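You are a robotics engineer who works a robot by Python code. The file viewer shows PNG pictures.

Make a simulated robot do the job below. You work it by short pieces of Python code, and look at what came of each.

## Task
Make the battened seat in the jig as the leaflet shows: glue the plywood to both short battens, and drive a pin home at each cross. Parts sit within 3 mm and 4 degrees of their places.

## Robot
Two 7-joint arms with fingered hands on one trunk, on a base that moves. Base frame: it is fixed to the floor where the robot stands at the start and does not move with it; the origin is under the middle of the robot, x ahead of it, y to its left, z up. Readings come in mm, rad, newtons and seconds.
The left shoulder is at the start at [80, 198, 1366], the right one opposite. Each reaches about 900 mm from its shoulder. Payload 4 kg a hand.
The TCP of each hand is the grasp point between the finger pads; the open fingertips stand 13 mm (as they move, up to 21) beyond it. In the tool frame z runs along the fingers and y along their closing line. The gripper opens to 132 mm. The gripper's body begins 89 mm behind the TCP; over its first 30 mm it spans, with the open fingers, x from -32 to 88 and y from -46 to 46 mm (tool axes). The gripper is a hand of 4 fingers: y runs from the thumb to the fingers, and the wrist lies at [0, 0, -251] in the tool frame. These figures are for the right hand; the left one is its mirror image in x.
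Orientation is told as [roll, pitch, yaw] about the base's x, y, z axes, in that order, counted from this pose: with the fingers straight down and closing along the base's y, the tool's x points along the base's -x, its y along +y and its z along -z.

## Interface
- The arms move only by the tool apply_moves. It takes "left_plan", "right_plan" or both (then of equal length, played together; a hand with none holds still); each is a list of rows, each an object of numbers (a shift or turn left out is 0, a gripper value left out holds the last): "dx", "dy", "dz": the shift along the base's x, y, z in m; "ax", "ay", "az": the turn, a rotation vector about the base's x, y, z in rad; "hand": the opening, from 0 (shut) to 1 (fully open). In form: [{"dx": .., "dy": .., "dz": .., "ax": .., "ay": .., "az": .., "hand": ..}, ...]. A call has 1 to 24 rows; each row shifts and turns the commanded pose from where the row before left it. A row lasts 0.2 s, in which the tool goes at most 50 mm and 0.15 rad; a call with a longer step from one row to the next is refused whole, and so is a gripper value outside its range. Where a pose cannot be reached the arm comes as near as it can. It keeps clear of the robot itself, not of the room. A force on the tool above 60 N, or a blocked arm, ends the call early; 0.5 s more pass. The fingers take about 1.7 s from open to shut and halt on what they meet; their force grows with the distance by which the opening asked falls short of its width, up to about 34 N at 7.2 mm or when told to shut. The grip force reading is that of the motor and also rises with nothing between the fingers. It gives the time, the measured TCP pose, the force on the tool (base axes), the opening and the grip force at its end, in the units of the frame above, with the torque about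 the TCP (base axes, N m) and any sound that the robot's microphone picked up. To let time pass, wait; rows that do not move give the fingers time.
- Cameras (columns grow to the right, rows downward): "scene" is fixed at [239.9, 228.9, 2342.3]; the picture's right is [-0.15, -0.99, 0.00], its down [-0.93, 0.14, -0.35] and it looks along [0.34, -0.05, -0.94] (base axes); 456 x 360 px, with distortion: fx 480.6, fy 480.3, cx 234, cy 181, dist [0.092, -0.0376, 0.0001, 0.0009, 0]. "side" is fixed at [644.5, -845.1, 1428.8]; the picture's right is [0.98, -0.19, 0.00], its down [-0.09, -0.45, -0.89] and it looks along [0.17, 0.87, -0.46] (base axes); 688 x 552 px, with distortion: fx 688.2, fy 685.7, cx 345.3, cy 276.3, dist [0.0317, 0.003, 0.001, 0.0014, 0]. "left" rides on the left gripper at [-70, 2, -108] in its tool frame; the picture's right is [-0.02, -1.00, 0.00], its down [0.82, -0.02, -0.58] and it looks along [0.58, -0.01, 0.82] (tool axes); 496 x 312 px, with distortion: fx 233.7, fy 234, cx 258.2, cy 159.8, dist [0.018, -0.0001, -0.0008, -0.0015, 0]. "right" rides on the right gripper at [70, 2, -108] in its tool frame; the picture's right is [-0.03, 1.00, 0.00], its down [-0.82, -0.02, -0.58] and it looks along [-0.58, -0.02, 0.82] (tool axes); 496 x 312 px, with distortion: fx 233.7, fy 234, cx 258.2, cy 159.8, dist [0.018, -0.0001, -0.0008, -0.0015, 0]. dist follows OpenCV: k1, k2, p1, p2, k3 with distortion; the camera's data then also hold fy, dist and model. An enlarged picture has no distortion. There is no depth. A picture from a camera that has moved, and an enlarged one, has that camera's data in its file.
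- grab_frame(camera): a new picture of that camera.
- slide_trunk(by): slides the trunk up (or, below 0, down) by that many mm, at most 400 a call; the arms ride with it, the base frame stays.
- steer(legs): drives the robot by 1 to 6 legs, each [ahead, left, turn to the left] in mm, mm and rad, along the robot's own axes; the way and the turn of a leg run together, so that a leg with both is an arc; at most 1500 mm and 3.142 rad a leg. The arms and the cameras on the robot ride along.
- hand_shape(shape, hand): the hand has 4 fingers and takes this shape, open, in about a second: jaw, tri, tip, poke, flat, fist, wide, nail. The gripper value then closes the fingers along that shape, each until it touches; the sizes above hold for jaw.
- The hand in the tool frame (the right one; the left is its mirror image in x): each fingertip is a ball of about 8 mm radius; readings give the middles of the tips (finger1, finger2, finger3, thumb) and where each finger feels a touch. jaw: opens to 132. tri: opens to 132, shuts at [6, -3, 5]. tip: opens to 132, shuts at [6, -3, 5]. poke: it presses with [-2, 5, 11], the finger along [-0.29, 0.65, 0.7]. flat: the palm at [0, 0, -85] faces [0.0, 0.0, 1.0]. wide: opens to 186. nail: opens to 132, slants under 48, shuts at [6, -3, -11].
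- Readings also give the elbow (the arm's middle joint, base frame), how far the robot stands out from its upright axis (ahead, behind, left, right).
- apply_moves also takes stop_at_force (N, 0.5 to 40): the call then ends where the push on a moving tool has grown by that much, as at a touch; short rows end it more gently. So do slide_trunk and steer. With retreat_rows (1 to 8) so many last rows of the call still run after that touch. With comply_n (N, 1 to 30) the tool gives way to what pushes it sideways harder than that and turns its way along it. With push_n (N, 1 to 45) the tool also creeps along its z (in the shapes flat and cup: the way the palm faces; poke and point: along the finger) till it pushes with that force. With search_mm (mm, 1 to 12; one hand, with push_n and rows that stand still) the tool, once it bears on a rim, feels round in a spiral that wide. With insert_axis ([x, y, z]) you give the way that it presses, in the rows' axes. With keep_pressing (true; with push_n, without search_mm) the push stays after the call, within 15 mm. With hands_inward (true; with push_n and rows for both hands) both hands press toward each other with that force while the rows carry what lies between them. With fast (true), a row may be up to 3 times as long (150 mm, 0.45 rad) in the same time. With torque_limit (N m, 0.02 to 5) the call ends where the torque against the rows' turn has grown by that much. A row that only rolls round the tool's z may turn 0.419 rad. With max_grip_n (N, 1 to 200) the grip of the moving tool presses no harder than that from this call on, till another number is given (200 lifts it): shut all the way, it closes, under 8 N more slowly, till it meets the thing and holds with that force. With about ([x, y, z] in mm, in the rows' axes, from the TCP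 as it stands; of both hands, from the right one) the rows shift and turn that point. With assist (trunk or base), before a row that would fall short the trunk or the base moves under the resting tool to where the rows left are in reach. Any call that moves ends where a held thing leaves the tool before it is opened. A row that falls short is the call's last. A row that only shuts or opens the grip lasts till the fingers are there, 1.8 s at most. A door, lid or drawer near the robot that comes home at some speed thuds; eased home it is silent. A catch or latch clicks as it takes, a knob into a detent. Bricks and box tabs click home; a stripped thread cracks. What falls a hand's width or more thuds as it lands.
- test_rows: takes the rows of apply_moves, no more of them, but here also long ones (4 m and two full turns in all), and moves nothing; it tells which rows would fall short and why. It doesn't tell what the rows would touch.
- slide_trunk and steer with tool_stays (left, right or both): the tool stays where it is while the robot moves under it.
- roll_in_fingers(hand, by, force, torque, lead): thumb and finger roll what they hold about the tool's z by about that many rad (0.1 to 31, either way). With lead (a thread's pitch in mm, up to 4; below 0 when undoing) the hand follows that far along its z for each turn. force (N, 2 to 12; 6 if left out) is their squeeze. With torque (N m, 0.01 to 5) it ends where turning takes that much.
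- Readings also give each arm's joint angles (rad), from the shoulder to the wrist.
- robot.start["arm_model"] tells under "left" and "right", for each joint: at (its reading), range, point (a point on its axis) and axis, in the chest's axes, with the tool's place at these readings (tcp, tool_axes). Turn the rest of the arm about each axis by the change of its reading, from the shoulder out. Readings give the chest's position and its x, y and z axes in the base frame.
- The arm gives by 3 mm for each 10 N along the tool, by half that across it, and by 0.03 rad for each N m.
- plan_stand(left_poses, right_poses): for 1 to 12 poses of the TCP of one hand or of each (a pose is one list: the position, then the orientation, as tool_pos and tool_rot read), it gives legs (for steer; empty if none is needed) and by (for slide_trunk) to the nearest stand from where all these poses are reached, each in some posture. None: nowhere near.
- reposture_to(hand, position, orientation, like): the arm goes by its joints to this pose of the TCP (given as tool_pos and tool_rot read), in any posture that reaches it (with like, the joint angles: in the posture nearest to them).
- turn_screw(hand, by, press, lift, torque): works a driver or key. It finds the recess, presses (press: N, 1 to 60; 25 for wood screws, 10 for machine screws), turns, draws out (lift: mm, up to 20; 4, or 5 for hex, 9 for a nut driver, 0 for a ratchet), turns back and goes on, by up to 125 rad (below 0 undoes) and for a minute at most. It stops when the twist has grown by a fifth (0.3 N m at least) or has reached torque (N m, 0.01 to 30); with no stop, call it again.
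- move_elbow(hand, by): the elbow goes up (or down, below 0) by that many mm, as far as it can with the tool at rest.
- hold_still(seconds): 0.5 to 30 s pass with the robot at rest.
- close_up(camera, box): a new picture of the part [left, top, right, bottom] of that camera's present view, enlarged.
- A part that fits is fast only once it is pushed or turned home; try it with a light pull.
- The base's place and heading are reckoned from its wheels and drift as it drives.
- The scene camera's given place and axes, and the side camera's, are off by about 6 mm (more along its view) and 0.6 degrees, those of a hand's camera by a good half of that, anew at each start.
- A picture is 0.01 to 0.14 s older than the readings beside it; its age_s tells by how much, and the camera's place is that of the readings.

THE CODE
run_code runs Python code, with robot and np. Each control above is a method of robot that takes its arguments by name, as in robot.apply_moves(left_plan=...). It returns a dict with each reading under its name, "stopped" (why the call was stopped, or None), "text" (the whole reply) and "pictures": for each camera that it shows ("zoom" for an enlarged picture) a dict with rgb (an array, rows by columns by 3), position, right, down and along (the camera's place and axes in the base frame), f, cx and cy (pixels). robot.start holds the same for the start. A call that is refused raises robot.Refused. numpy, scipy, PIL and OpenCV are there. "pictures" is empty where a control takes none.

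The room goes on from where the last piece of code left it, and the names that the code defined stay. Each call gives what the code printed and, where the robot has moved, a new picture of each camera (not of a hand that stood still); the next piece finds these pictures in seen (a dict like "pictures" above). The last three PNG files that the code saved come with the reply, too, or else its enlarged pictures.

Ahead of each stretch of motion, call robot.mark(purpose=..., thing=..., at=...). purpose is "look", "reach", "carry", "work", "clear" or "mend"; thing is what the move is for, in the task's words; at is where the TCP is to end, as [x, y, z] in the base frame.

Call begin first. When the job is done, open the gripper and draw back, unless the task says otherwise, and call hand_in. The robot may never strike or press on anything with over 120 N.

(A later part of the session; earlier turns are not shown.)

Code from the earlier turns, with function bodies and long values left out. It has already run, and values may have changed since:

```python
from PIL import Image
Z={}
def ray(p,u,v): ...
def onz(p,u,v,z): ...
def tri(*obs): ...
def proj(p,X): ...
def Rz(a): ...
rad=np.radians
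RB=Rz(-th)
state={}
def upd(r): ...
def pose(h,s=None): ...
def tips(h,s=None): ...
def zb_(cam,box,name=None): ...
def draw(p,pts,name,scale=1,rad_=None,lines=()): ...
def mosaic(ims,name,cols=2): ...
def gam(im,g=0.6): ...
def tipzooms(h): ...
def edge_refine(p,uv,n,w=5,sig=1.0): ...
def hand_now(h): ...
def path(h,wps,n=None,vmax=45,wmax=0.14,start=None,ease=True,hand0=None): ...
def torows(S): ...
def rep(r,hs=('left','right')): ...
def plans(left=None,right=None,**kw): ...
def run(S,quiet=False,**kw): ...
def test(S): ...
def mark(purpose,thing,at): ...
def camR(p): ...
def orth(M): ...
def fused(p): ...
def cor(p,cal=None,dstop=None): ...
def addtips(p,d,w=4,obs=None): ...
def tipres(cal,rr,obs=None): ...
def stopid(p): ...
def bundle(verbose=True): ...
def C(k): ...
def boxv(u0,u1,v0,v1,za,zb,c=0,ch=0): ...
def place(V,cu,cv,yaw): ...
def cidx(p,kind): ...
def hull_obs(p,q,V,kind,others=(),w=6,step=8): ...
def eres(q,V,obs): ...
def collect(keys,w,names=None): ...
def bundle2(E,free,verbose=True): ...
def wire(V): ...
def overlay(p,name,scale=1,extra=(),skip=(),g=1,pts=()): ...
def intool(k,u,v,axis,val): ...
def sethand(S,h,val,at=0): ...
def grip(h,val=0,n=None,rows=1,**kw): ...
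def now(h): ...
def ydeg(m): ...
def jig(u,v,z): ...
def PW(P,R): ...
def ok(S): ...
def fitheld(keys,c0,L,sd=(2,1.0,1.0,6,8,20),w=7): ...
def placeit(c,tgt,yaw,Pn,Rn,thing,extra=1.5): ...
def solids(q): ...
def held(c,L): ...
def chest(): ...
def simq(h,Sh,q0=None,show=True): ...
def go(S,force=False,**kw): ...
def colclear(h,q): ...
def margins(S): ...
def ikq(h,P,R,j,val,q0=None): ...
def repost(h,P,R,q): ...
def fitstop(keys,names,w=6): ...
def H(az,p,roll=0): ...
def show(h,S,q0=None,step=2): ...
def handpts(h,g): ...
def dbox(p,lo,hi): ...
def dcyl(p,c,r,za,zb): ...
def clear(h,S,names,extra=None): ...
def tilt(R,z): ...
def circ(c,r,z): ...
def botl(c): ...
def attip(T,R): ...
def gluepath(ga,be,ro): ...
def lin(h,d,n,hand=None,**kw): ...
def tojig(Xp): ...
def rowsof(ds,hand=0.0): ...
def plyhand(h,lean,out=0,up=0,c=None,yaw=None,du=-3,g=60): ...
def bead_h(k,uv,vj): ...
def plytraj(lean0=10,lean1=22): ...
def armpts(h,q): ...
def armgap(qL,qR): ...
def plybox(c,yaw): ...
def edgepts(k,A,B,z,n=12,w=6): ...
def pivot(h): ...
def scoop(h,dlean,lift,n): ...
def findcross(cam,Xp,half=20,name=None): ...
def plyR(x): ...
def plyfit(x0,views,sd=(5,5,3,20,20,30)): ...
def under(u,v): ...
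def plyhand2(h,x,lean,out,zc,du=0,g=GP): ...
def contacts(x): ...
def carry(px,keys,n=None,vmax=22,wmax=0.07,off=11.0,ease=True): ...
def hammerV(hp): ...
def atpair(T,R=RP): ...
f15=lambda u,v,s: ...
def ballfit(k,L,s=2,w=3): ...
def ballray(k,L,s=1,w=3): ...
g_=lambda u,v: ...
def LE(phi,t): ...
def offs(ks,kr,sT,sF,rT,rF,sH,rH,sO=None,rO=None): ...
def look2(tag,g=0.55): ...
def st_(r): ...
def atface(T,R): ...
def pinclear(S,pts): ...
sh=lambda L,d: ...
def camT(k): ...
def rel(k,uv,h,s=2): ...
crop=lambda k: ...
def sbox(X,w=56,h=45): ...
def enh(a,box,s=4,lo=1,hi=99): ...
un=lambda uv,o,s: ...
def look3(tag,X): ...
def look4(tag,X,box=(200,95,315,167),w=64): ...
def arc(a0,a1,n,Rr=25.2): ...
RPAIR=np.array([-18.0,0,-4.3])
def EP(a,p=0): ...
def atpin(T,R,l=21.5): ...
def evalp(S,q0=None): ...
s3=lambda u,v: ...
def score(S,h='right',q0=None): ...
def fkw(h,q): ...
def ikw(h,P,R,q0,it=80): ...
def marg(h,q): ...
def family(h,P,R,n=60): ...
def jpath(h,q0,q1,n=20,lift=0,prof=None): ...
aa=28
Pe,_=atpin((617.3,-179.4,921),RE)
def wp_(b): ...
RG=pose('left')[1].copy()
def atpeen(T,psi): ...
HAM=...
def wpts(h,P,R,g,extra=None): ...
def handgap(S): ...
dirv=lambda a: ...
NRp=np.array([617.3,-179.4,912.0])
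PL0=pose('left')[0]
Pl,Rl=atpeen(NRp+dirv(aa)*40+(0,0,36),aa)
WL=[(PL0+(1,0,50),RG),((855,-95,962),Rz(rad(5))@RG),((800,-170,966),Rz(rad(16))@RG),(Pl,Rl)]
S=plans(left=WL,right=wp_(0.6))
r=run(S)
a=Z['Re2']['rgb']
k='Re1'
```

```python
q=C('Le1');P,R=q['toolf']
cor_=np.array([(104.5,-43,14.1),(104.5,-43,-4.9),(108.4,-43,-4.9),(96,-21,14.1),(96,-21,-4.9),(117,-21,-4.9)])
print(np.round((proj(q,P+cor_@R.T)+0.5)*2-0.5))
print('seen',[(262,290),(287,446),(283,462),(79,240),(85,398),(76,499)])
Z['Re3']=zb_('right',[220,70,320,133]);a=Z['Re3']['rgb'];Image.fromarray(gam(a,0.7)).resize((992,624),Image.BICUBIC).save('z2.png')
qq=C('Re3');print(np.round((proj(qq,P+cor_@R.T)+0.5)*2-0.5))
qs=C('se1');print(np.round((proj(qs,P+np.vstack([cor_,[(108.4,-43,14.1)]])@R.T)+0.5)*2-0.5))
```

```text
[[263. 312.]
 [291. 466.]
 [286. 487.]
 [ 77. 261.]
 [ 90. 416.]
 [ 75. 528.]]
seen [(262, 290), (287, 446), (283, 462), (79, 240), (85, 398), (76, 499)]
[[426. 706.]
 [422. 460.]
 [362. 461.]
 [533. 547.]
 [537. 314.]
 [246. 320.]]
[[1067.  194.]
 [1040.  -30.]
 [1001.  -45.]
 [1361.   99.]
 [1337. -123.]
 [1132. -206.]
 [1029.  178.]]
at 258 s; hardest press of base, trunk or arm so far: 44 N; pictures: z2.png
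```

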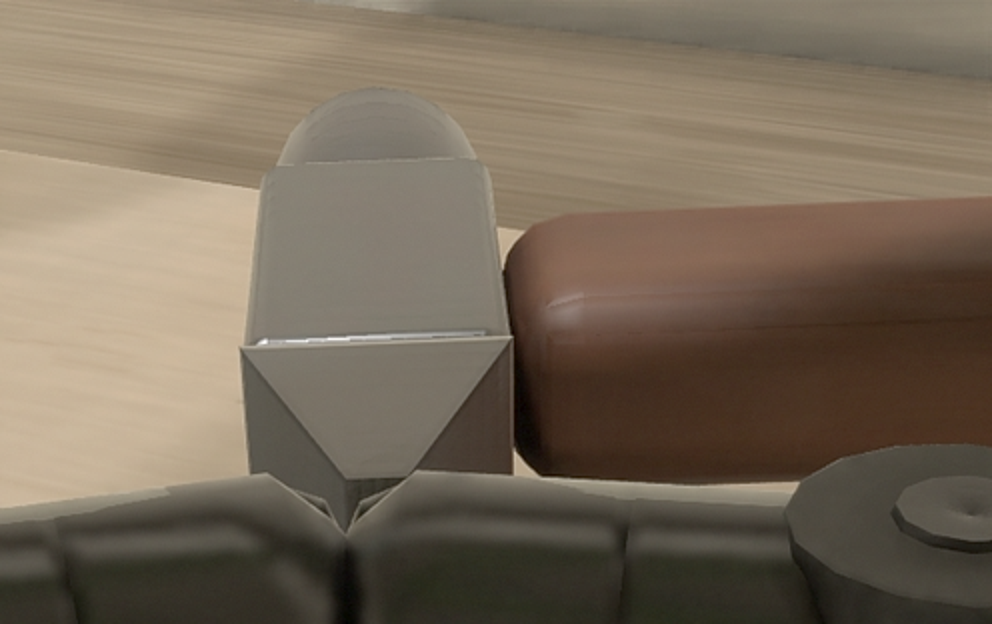

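```python
PEEN=np.array([106.3,-43,17.0])
dv=dirv(aa);lv=dirv(aa+90)
X0=np.array([618.2,-179.5,912.0])
Tl=X0+dv*11-lv*0.9+(0,0,26.2+1-1.4)
PLc,RLc=pose('left')
qL_=C('Le1')['toolf'];dl=Tl-(qL_[0]+qL_[1]@PEEN);print(dl)
dr=np.array([-1.8,-3.5,-8.6])
w=np.array([0.15,0.3,0.3,0.17,0.08])
mark('carry','pin 1 point onto the near right cross',pose('right')[0]+dr)
r=upd(robot.apply_moves(left_plan=rowsof([dl*x for x in w],None),right_plan=rowsof([dr*x for x in w],None)));rep(r)
def look5(tag,rb=(218,160,321,225),lb=(275,222,358,274)):
    Z['R'+tag]=zb_('right',list(rb));Image.fromarray(gam(Z['R'+tag]['rgb'],0.8)).resize((1240,780),Image.BICUBIC).save('z2.png')
    Z['L'+tag]=zb_('left',list(lb));Image.fromarray(gam(Z['L'+tag]['rgb'],0.7)).resize((1240,780),Image.BICUBIC).save('z3.png')
    print('R',C('R'+tag)['toolf'][0],'L',C('L'+tag)['toolf'][0])
look5('e4')
```

```text
[-24.14 -13.15  -8.46]
t 259.7 stopped None
left [ 713.06 -250.7   956.4 ] rpy [  2.98   0.29 -62.88] F [-0.48 -0.7  -2.  ] T [-0.13, -0.1, 0.01] gap 19.4 grip 34.0 q [-0.728, -0.19, 1.45, 0.529, 0.738, -2.215, 1.976]
right [ 620.31 -180.47  951.5 ] rpy [-119.92   89.95   87.86] F [0.17 0.27 0.1 ] T [-0.03, 0.03, 0.0] gap 0.0 grip 5.1 q [-1.133, -1.127, 0.675, 1.562, 0.799, 0.906, 0.452]
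  > left_touch: [[-17.9, 12.6, 3.5], [17.6, 12.1, 3.8], [18.0, -12.1, 4.2], [-18.2, -11.7, 5.0]]
  > left joints allow a turn about the tool's z of: [5.411, -1.047]
  > right joints allow a turn about the tool's z of: [2.618, -3.491]
  > hardest press of base, trunk or arm so far: 44 N
  > stops so far: 3
R [ 619.94 -179.63  952.17] L [ 713.36 -250.44  955.93]
at 260 s; hardest press of base, trunk or arm so far: 44 N; pictures: scene, right, left, side, z2.png, z3.png
```

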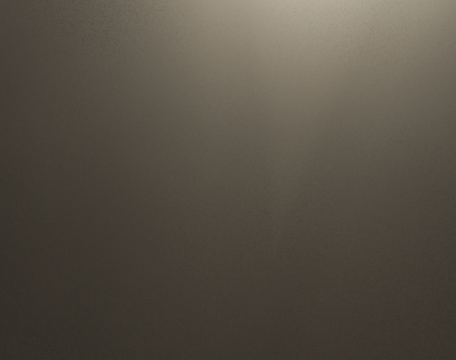

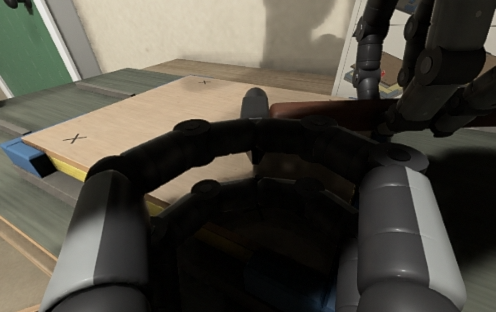

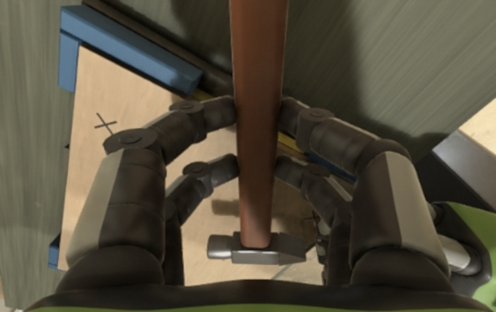

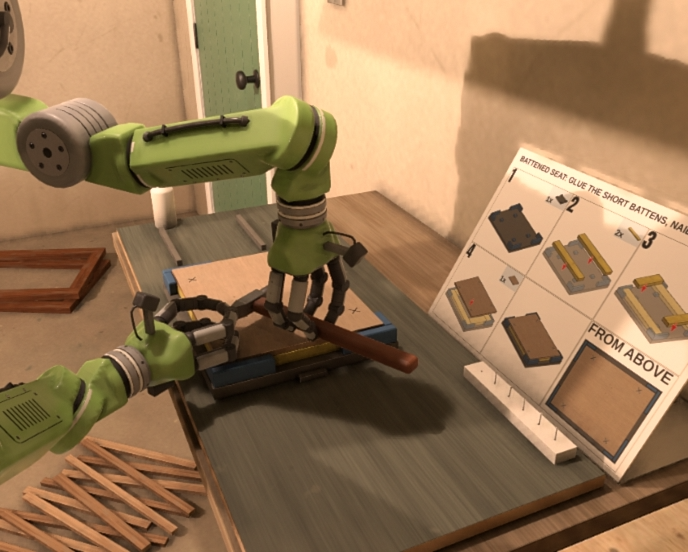

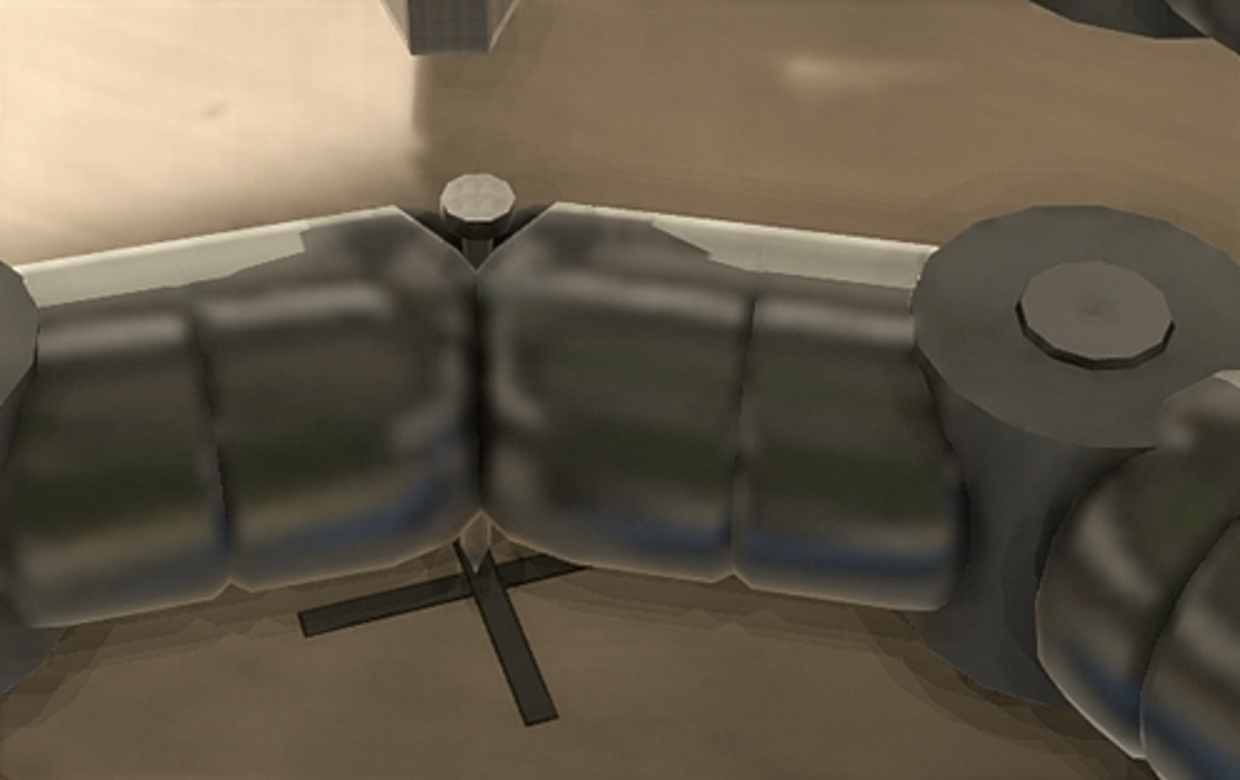

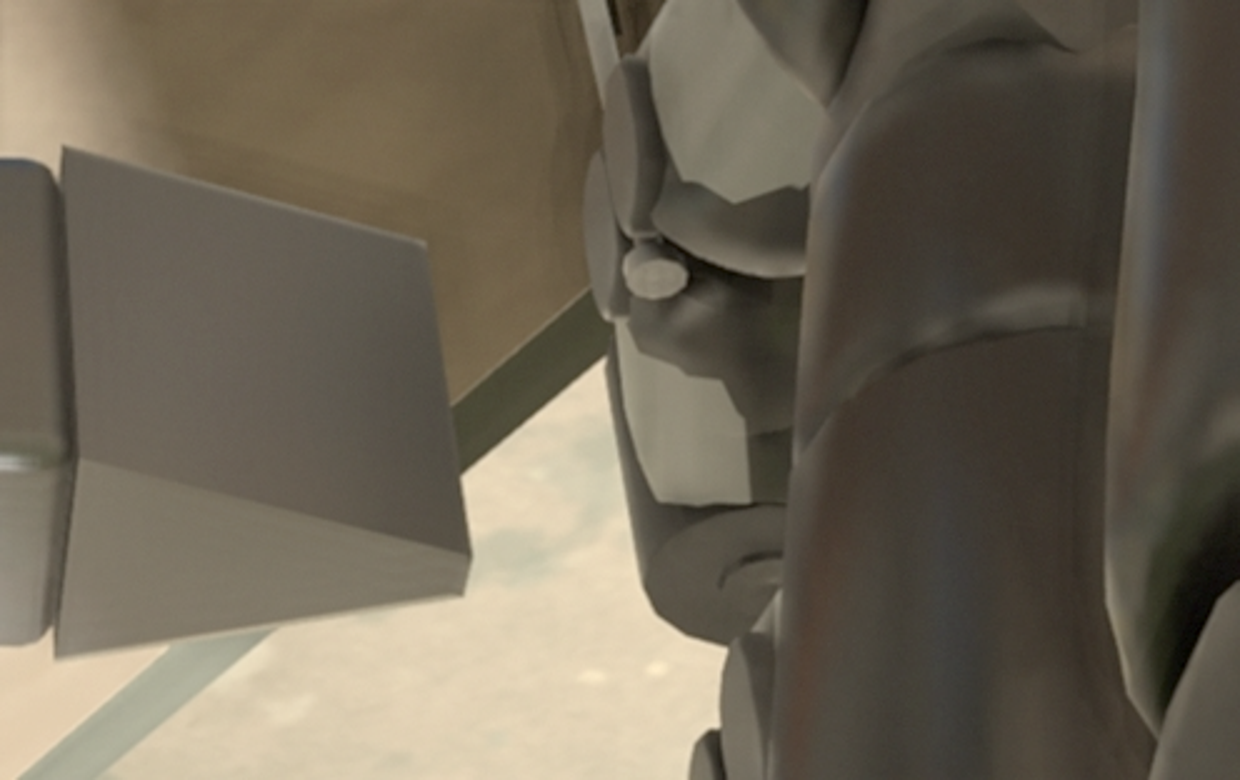

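```python
Z['Le5']=zb_('left',[275,198,358,250]);Image.fromarray(gam(Z['Le5']['rgb'],0.7)).resize((1488,936),Image.BICUBIC).save('z3.png')
hd,e_=tri((C('Re4'),*f15(477,197,2.5)),(C('Le4'),*f15(657,278,2.5)));print('head',hd,e_)
P,R=C('Re4')['toolf'];print(R.T@(hd-P))
print('peen bottom near',tri((C('Re4'),*f15(487,53,2.5)),(C('Le4'),*f15(426,242,2.5))))
```

```text
head [ 616.83 -181.92  939.3 ] [1.0, 1.0]
[-12.87   0.59  -3.81]
peen bottom near (array([ 628.82, -176.12,  937.97]), [1.0, 1.0])
at 260 s; hardest press of base, trunk or arm so far: 44 N; pictures: z3.png
```

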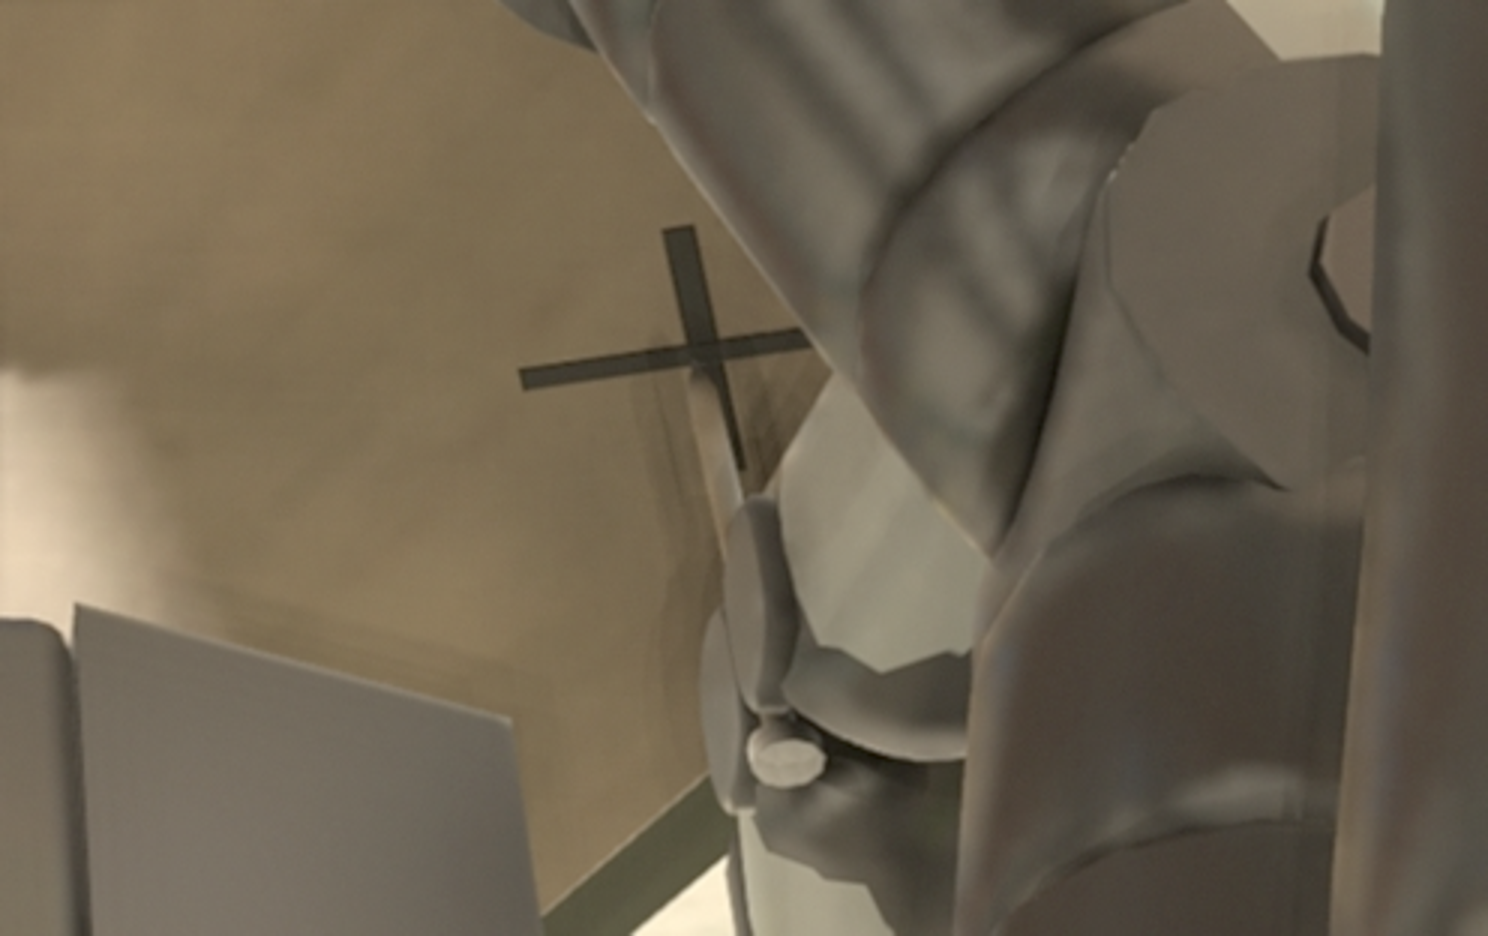

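```python
cx,e1=tri((C('Re4'),*f15(481,580,2.5)),(C('Le5'),*f15(705,352,3)))
pt,e2=tri((C('Re4'),*f15(478,573,2.5)),(C('Le5'),*f15(696,360,3)))
hd,e3=tri((C('Re4'),*f15(477,197,2.5)),(C('Le5'),*f15(789,763,3)))
print(cx,e1,pt,e2,hd,e3,np.linalg.norm(hd-pt))
print('along',(hd-pt)@dv,'left',(hd-pt)@lv)
print([ (np.round(R.T@(x-P),1)) for x in (cx,pt,hd)])
```

```text
[ 616.93 -181.31  913.17] [1.0, 1.0] [ 617.18 -180.92  913.41] [0.9, 0.9] [ 616.79 -181.92  939.37] [1.0, 1.0] 25.976585897089347
along -0.8125202026457561 left -0.7008525507955968
[array([-39. ,   0.1,  -3.4]), array([-38.8,  -0.1,  -3. ]), array([-12.8,   0.6,  -3.8])]
at 260 s; hardest press of base, trunk or arm so far: 44 N; pictures: none, as the robot has not moved
```

```python
dr=dv*0.6+lv*0.5+(0,0,-4.5);dl=-dv*5-lv*0.9+(0,0,2.4)
w=np.array([0.2,0.3,0.3,0.2])
mark('work','pin 1: fingers slide down the shank so the head stands free',pose('right')[0]+dr)
r=upd(robot.apply_moves(left_plan=rowsof([dl*x for x in w],None),right_plan=rowsof([dr*x for x in w],None)));rep(r)
look5('e6',lb=(268,208,364,268))
```

```text
t 261.0 stopped None
left [ 711.08 -252.88  960.3 ] rpy [  2.98   0.29 -62.88] F [-0.07  0.12 -3.1 ] T [-0.15, -0.08, -0.01] gap 19.4 grip 34.3 q [-0.738, -0.197, 1.496, 0.494, 0.74, -2.22, 1.99]
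right [ 620.62 -178.79  947.5 ] rpy [   7.33   89.84 -144.87] F [ 0.22 -1.19  2.3 ] T [-0.05, 0.0, -0.03] gap 0.0 grip 5.2 q [-1.138, -1.075, 0.579, 1.632, 0.834, 0.892, 0.415]
  > left_touch: [[-18.2, 12.0, 4.5], [18.4, 12.3, 3.8], [17.9, -11.3, 4.6], [-17.9, -11.8, 5.6]]
  > right_touch: [-, [-18.5, -0.4, -3.9], [-18.6, 0.9, -4.1], -]
  > left joints allow a turn about the tool's z of: [5.411, -1.047]
  > right joints allow a turn about the tool's z of: [2.618, -3.491]
  > hardest press of base, trunk or arm so far: 44 N
  > stops so far: 3
R [ 620.51 -178.78  947.39] L [ 710.5  -253.39  959.91]
at 261 s; hardest press of base, trunk or arm so far: 44 N; pictures: scene, right, left, side, z2.png, z3.png
```

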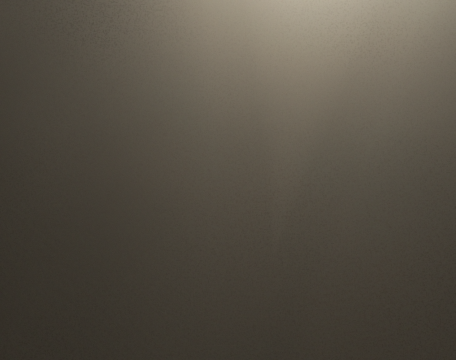

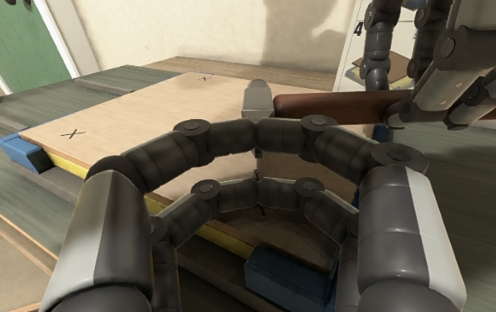

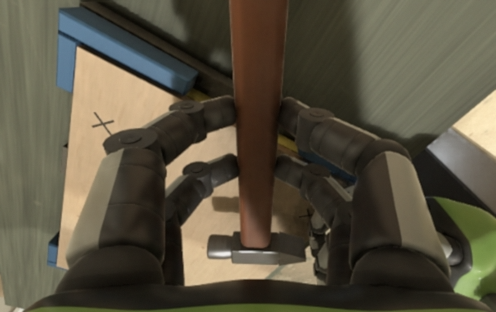

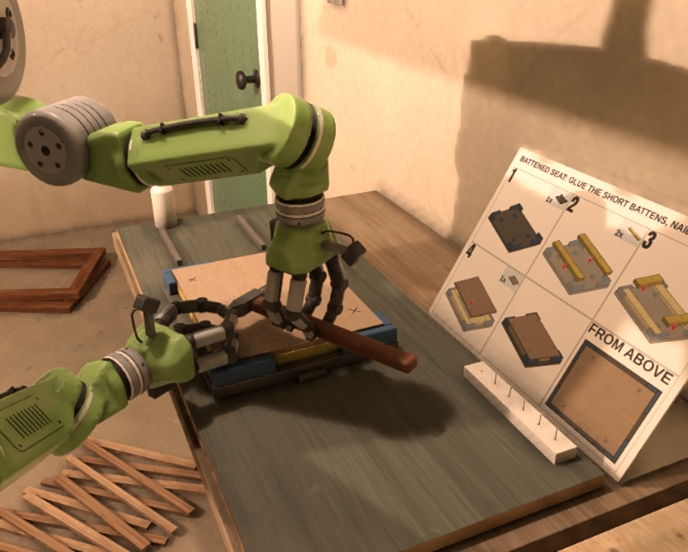

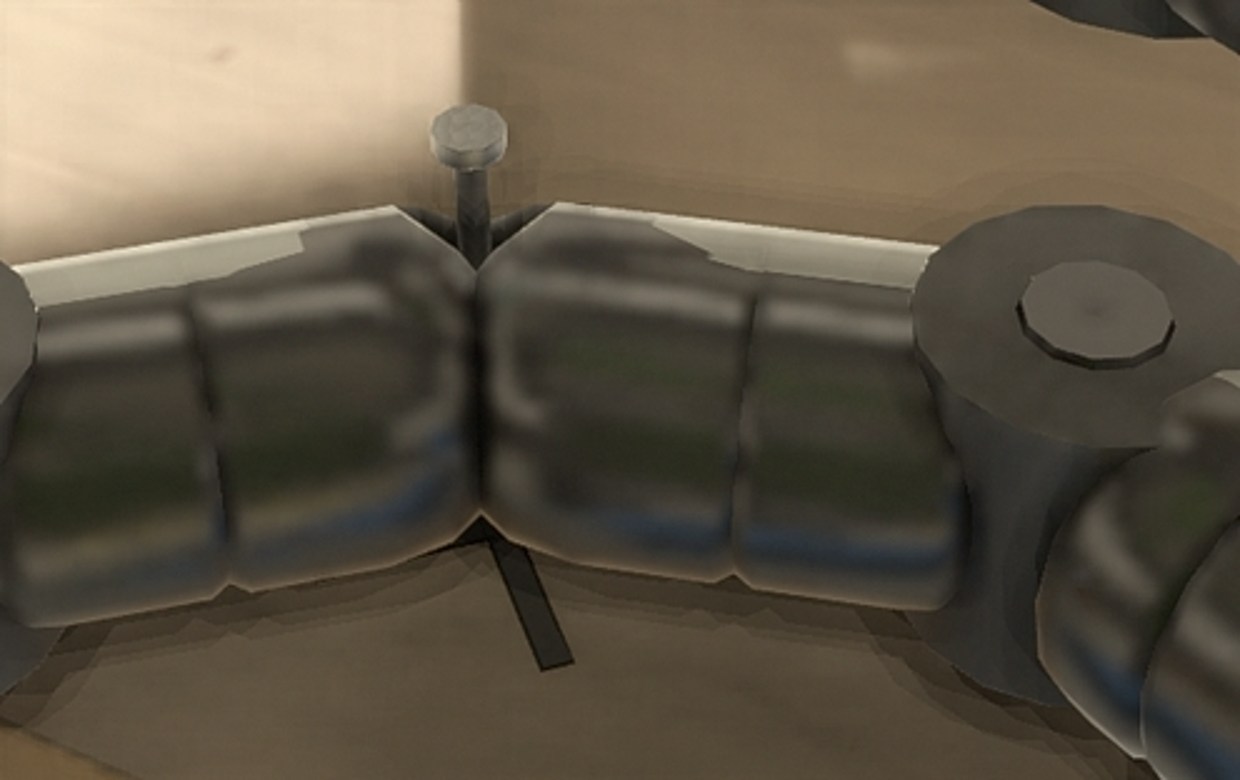

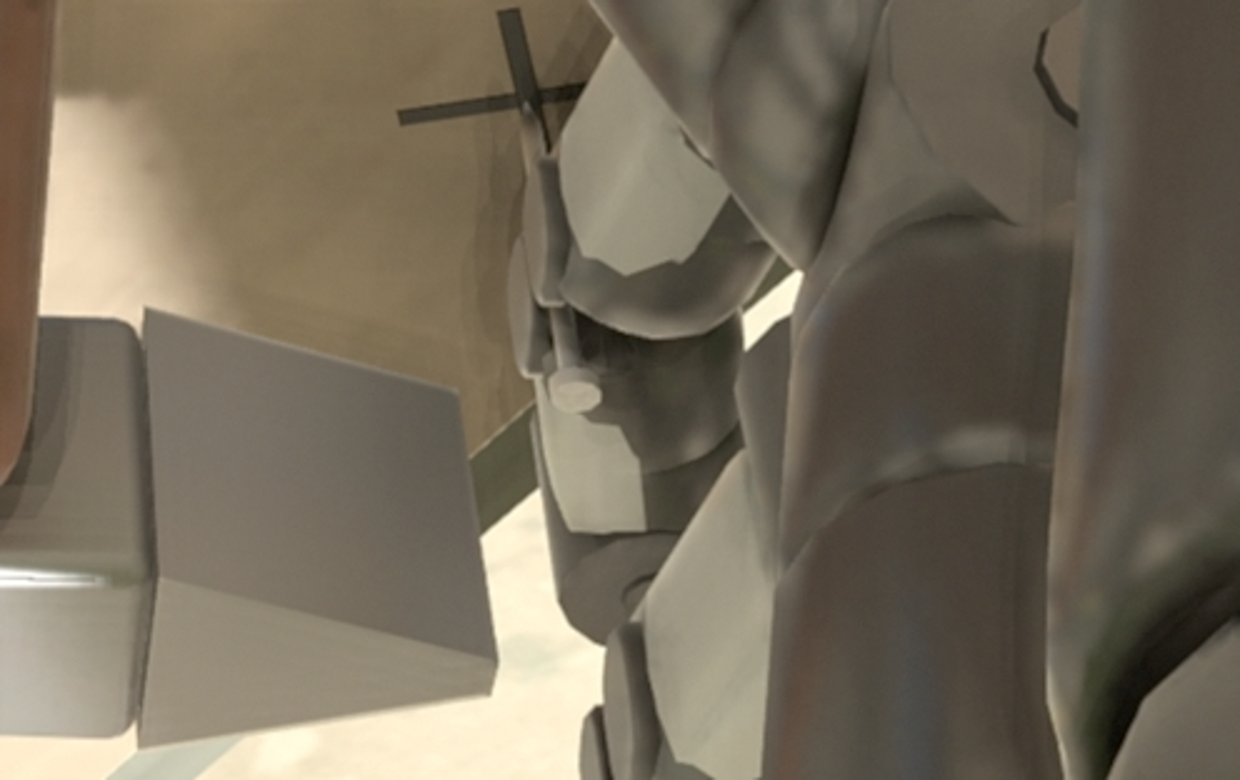

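```python
Z['Re7']=zb_('right',[215,130,311,190]);Image.fromarray(gam(Z['Re7']['rgb'],0.7)).resize((1240,780),Image.BICUBIC).save('z2.png')
hd,e3=tri((C('Re6'),*f15(468,127,2.5)),(C('Le6'),*f15(577,396,2.5)));print(hd,e3)
P,R=C('Re6')['toolf'];print(R.T@(hd-P))
cx,e1=tri((C('Re6'),*f15(497,527,2.5)),(C('Le6'),*f15(528,98,2.5)));print(cx,e1)
print('along',(hd-cx)@dv,'left',(hd-cx)@lv)
```

```text
[ 616.78 -180.75  939.49] [0.5, 0.5]
[-7.91 -0.   -4.19]
[ 617.37 -181.29  913.31] [0.5, 0.5]
along -0.26266361266979926 left 0.7513305652031135
at 261 s; hardest press of base, trunk or arm so far: 44 N; pictures: z2.png
```

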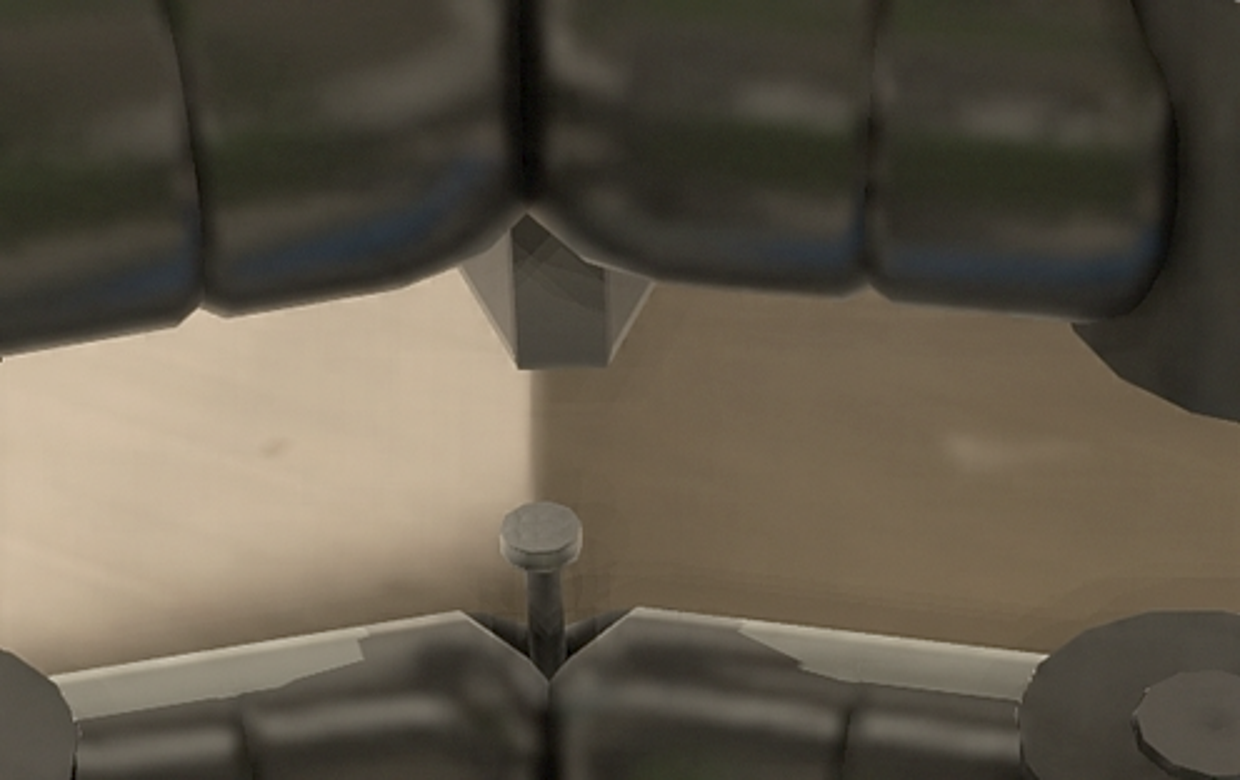

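```python
pb,e=tri((C('Re7'),*f15(607,367,2.5)),(C('Le6'),*f15(458,392,2.5)));print(pb,e)
pb2=onz(C('Re7'),*f15(518,369,2.5),pb[2]);pb1=onz(C('Re7'),*f15(607,367,2.5),pb[2]);hd_=onz(C('Re7'),*f15(541,528,2.5),hd[2])
for x in (pb1,pb2): print('along',(x-hd_)@dv,'left',(x-hd_)@lv,'up',x[2]-hd_[2])
# top corner of peen in left cam on the vertical through pb
o,d=ray(C('Le6'),*f15(497,661,2.5));t=((pb-o)[:2]@d[:2])/(d[:2]@d[:2]);print('top',o+t*d,'upper pair centre z',P[2]+18)
```

```text
[ 625.86 -179.29  941.73] [0.4, 0.4]
along 8.722840607742565 left -3.0385773900366178 up 2.2392394619488414
along 8.734518873494183 left 0.9434310721275079 up 2.2392394619488414
top [ 625.41 -179.66  961.24] upper pair centre z 965.3854944334835
at 261 s; hardest press of base, trunk or arm so far: 44 N; pictures: none, as the robot has not moved
```

```python
dl=-dv*5.5+lv*1.05+(0,0,-1.1)
mark('reach','hammer peen over the head of pin 1',pose('left')[0]+dl-dv*5.5)
r=upd(robot.apply_moves(left_plan=rowsof([dl*x for x in (0.3,0.4,0.3)],None)));rep(r)
look5('e8',rb=(215,140,311,200),lb=(268,208,364,268))
```

```text
t 262.1 stopped None
left [ 703.95 -255.04  958.8 ] rpy [  2.98   0.29 -62.88] F [-0.    0.82 -3.  ] T [-0.15, -0.09, -0.04] gap 19.4 grip 33.7 q [-0.749, -0.213, 1.503, 0.499, 0.738, -2.218, 1.998]
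right [ 620.53 -178.77  947.5 ] rpy [  16.62   89.78 -135.59] F [-0.8  -1.14  2.3 ] T [0.03, 0.02, -0.02] gap 0.0 grip 4.9 q [-1.138, -1.075, 0.579, 1.63, 0.834, 0.892, 0.415]
  > left_touch: [[-17.7, 12.0, 3.0], [18.1, 12.0, 4.2], [18.8, -12.0, 4.1], [-17.8, -12.6, 4.6]]
  > right_touch: [-, [-18.9, 0.5, -3.9], [-18.3, 0.3, -3.9], -]
  > left joints allow a turn about the tool's z of: [5.411, -1.047]
  > hardest press of base, trunk or arm so far: 44 N
  > stops so far: 3
R [ 620.32 -178.71  947.36] L [ 704.17 -255.07  958.64]
at 262 s; hardest press of base, trunk or arm so far: 44 N; pictures: scene, right, left, side, z2.png, z3.png
```

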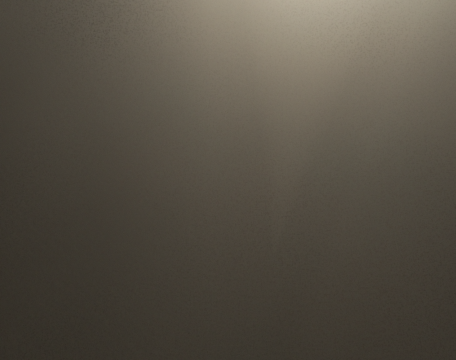

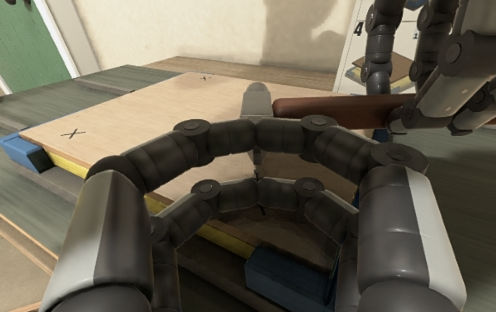

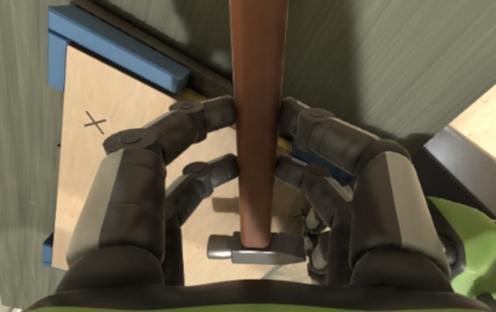

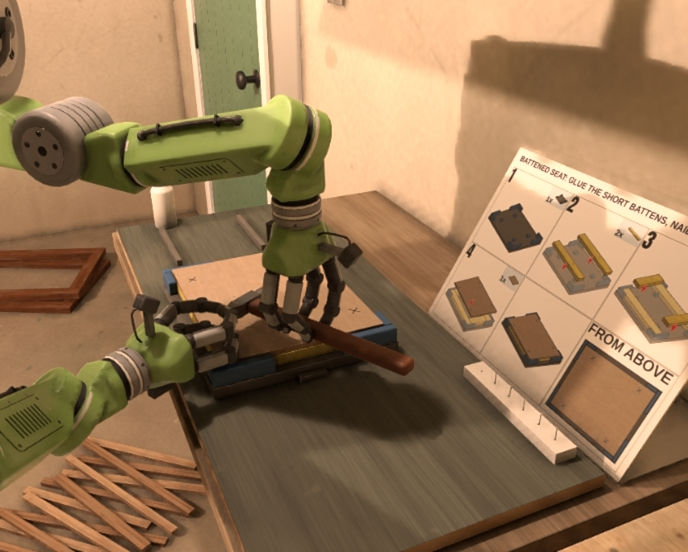

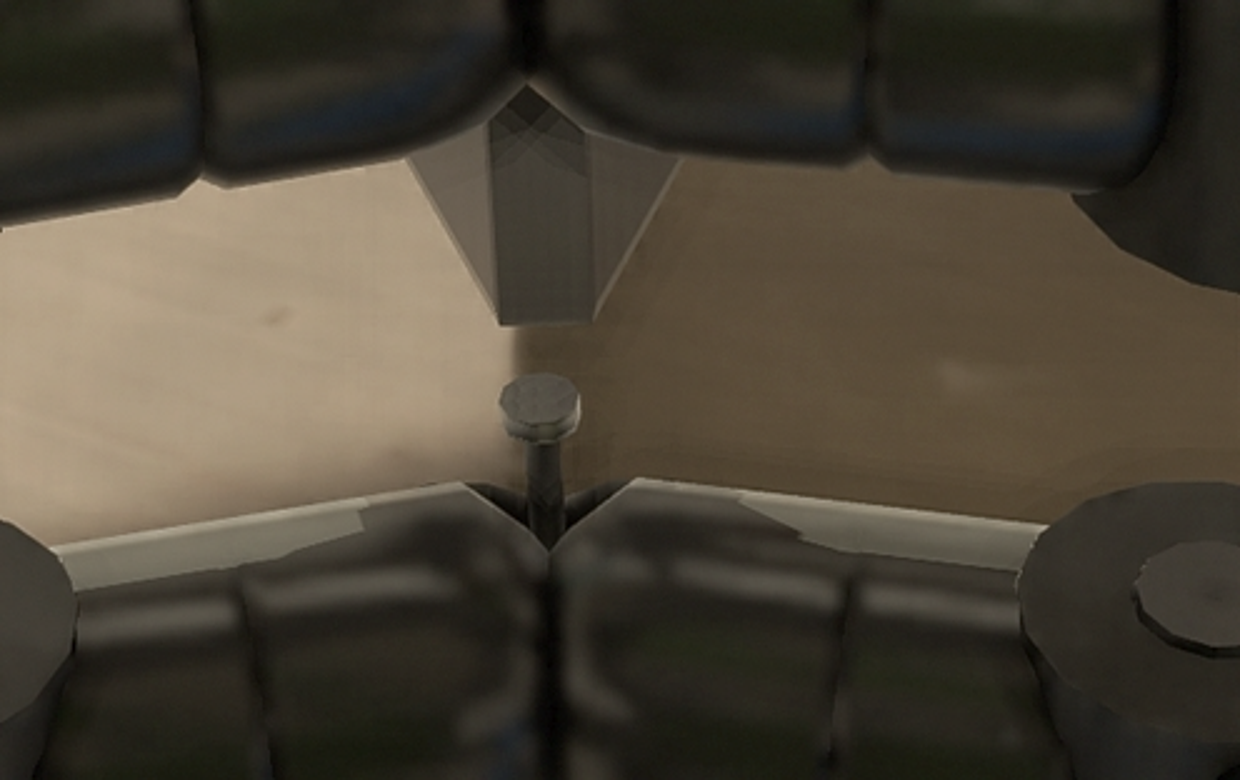

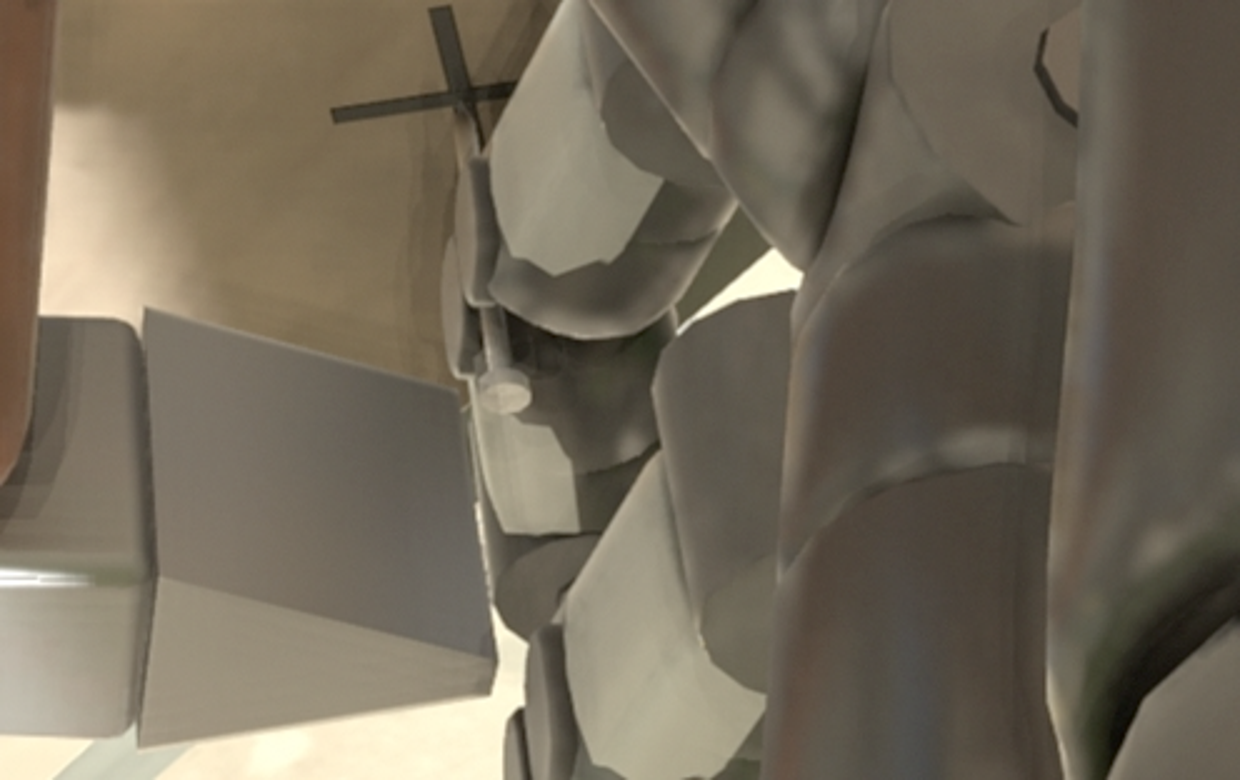

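```python
def relpeen(kR,kL,hR,hL,pR1,pR2,pL=(458,392),s=2.5):
    hd,e3=tri((C(kR),*f15(*hR,s)),(C(kL),*f15(*hL,s)))
    pb,e=tri((C(kR),*f15(*pR1,s)),(C(kL),*f15(*pL,s)))
    a=onz(C(kR),*f15(*pR1,s),pb[2]);b=onz(C(kR),*f15(*pR2,s),pb[2]);h=onz(C(kR),*f15(*hR,s),hd[2]);m=(a+b)/2-h
    print('head',hd,e3,'peen along %.2f left %.2f up %.2f'%(m@dv,m@lv,m[2]),e);return hd,m
relpeen('Re8','Le8',(540,398),(506,397),(594,321),(499,324))
```

```text
head [ 615.88 -181.23  939.81] [0.8, 0.8] peen along 3.50 left -0.33 up 1.41 [0.7, 0.7]
at 262 s; hardest press of base, trunk or arm so far: 44 N; pictures: none, as the robot has not moved
```

```python
def rowB(d=(0,0,0),w=(0,0,0),hand=None):
    d=RB.T@np.array(d,float)/1000;w=RB.T@np.array(w,float)
    row=dict(dx=float(d[0]),dy=float(d[1]),dz=float(d[2]),ax=float(w[0]),ay=float(w[1]),az=float(w[2]))
    if hand is not None: row['hand']=hand
    return row
def fo(r):
    for h in('left','right'):
        m=r.get(h+'_mean force');print(h,'Fmean',None if m is None else np.round(RB@np.array(m),2),'F',np.round(RB@np.array(r[h+'_contact_force']),1),'T.dv %.2f T.lv %.2f'%((RB@np.array(r[h+'_torque']))@dv,(RB@np.array(r[h+'_torque']))@lv))
    print(r['t'],r['stopped'],[l for l in r['text'].split('\n') if 'sound' in l or 'heard' in l or 'microphone' in l])
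dl=-dv*5.9+lv*0.3+(0,0,-0.4)
mark('work','start pin 1 with the hammer peen',pose('left')[0]+dl)
rows=[rowB(dl*x) for x in (0.3,0.4,0.3)]+[rowB(w=-dv*0.012)]*3+[rowB()]*3
r=upd(robot.apply_moves(left_plan=rows));fo(r)
look5('e9',rb=(215,140,311,200),lb=(268,208,364,268))
```

```text
left Fmean [ 0.68 -0.1  -1.25] F [ 0.3  0.2 -1.7] T.dv -0.03 T.lv 0.08
right Fmean [-0.38  0.1   2.48] F [0.  0.5 2.2] T.dv 0.01 T.lv 0.00
263.9 None []
R [ 620.29 -178.62  947.29] L [ 699.1  -257.52  959.24]
at 264 s; hardest press of base, trunk or arm so far: 44 N; pictures: scene, right, left, side, z2.png, z3.png
```

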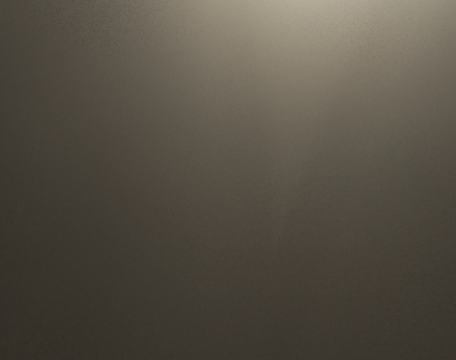

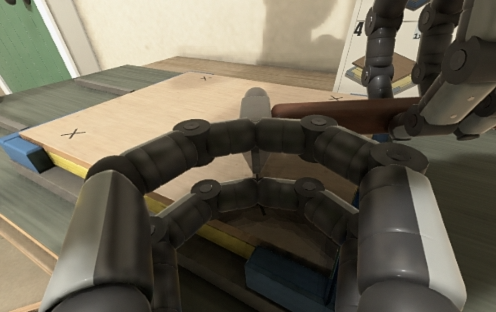

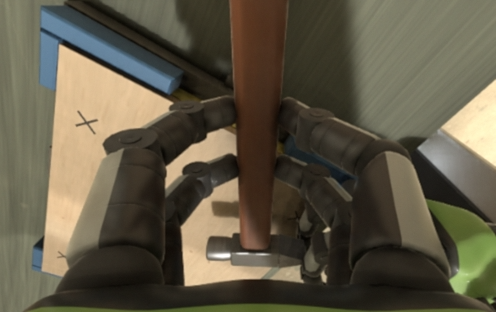

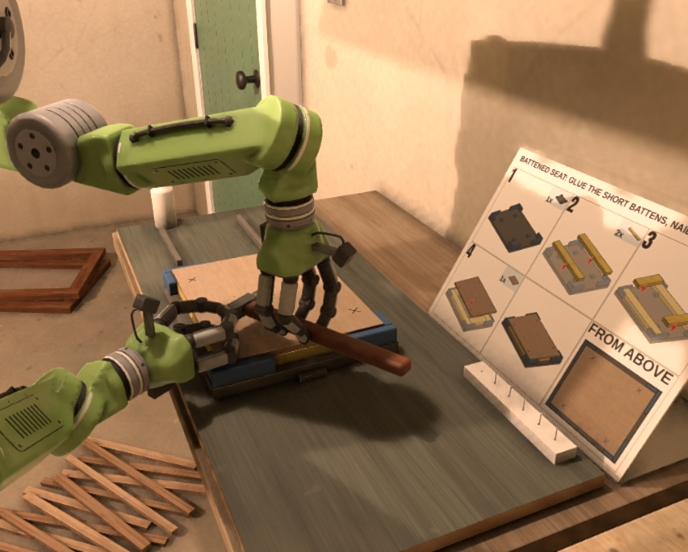

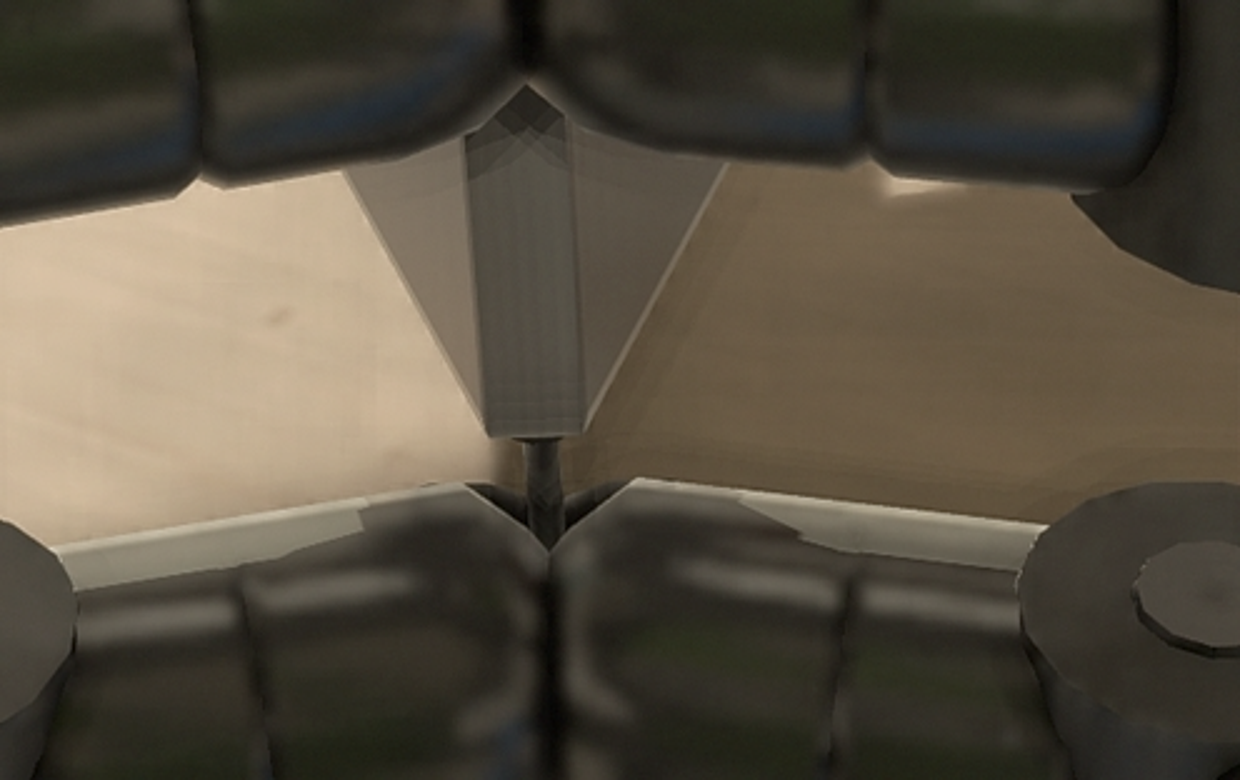

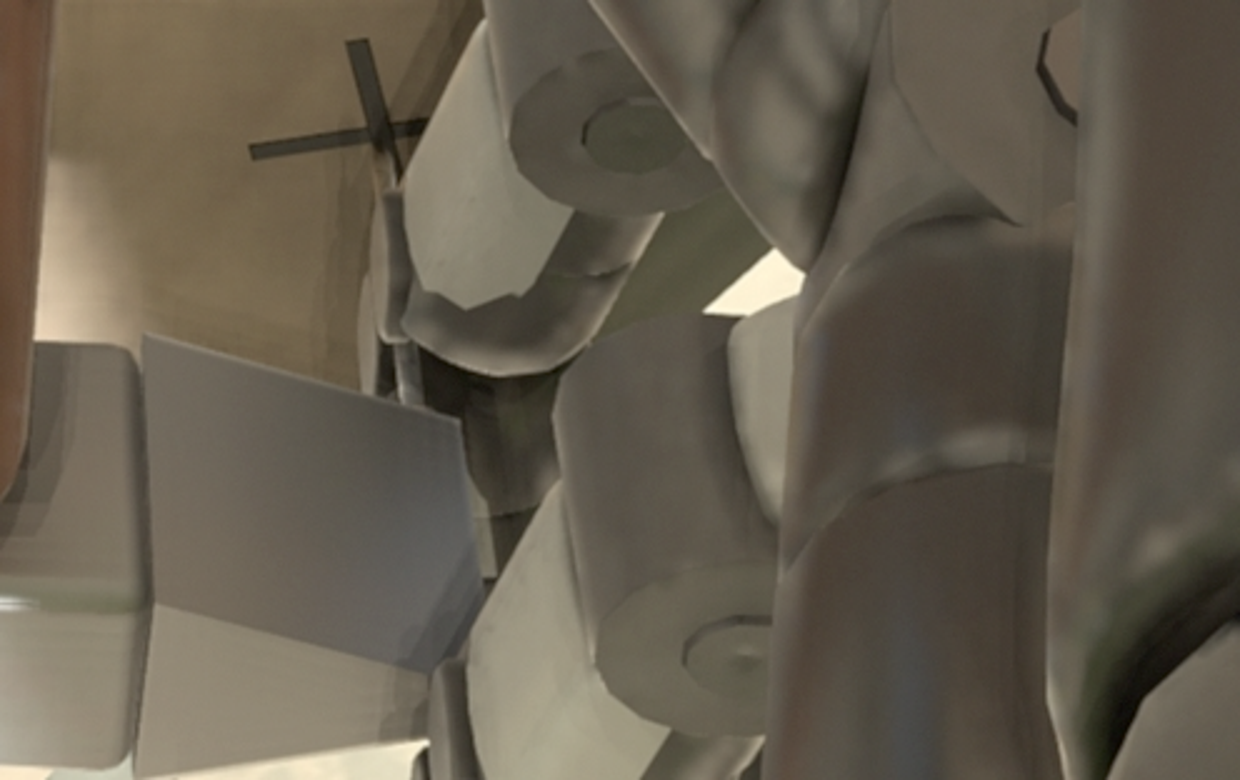

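```python
rows=[rowB(w=-dv*0.0125)]*4+[rowB()]*3
r=upd(robot.apply_moves(left_plan=rows,about=[0,0,-5]));fo(r)
look5('e10',rb=(215,140,311,200),lb=(268,213,364,273))
```

```text
left Fmean [ 0.12 -0.08  1.47] F [0.9 0.1 1.2] T.dv 0.20 T.lv 0.15
right Fmean [-0.46  0.22  1.82] F [-0.1 -0.2  0.9] T.dv -0.01 T.lv 0.01
265.4 None []
R [ 620.11 -178.66  947.29] L [ 697.77 -256.3   958.55]
at 265 s; hardest press of base, trunk or arm so far: 44 N; pictures: scene, side, z2.png, z3.png
```

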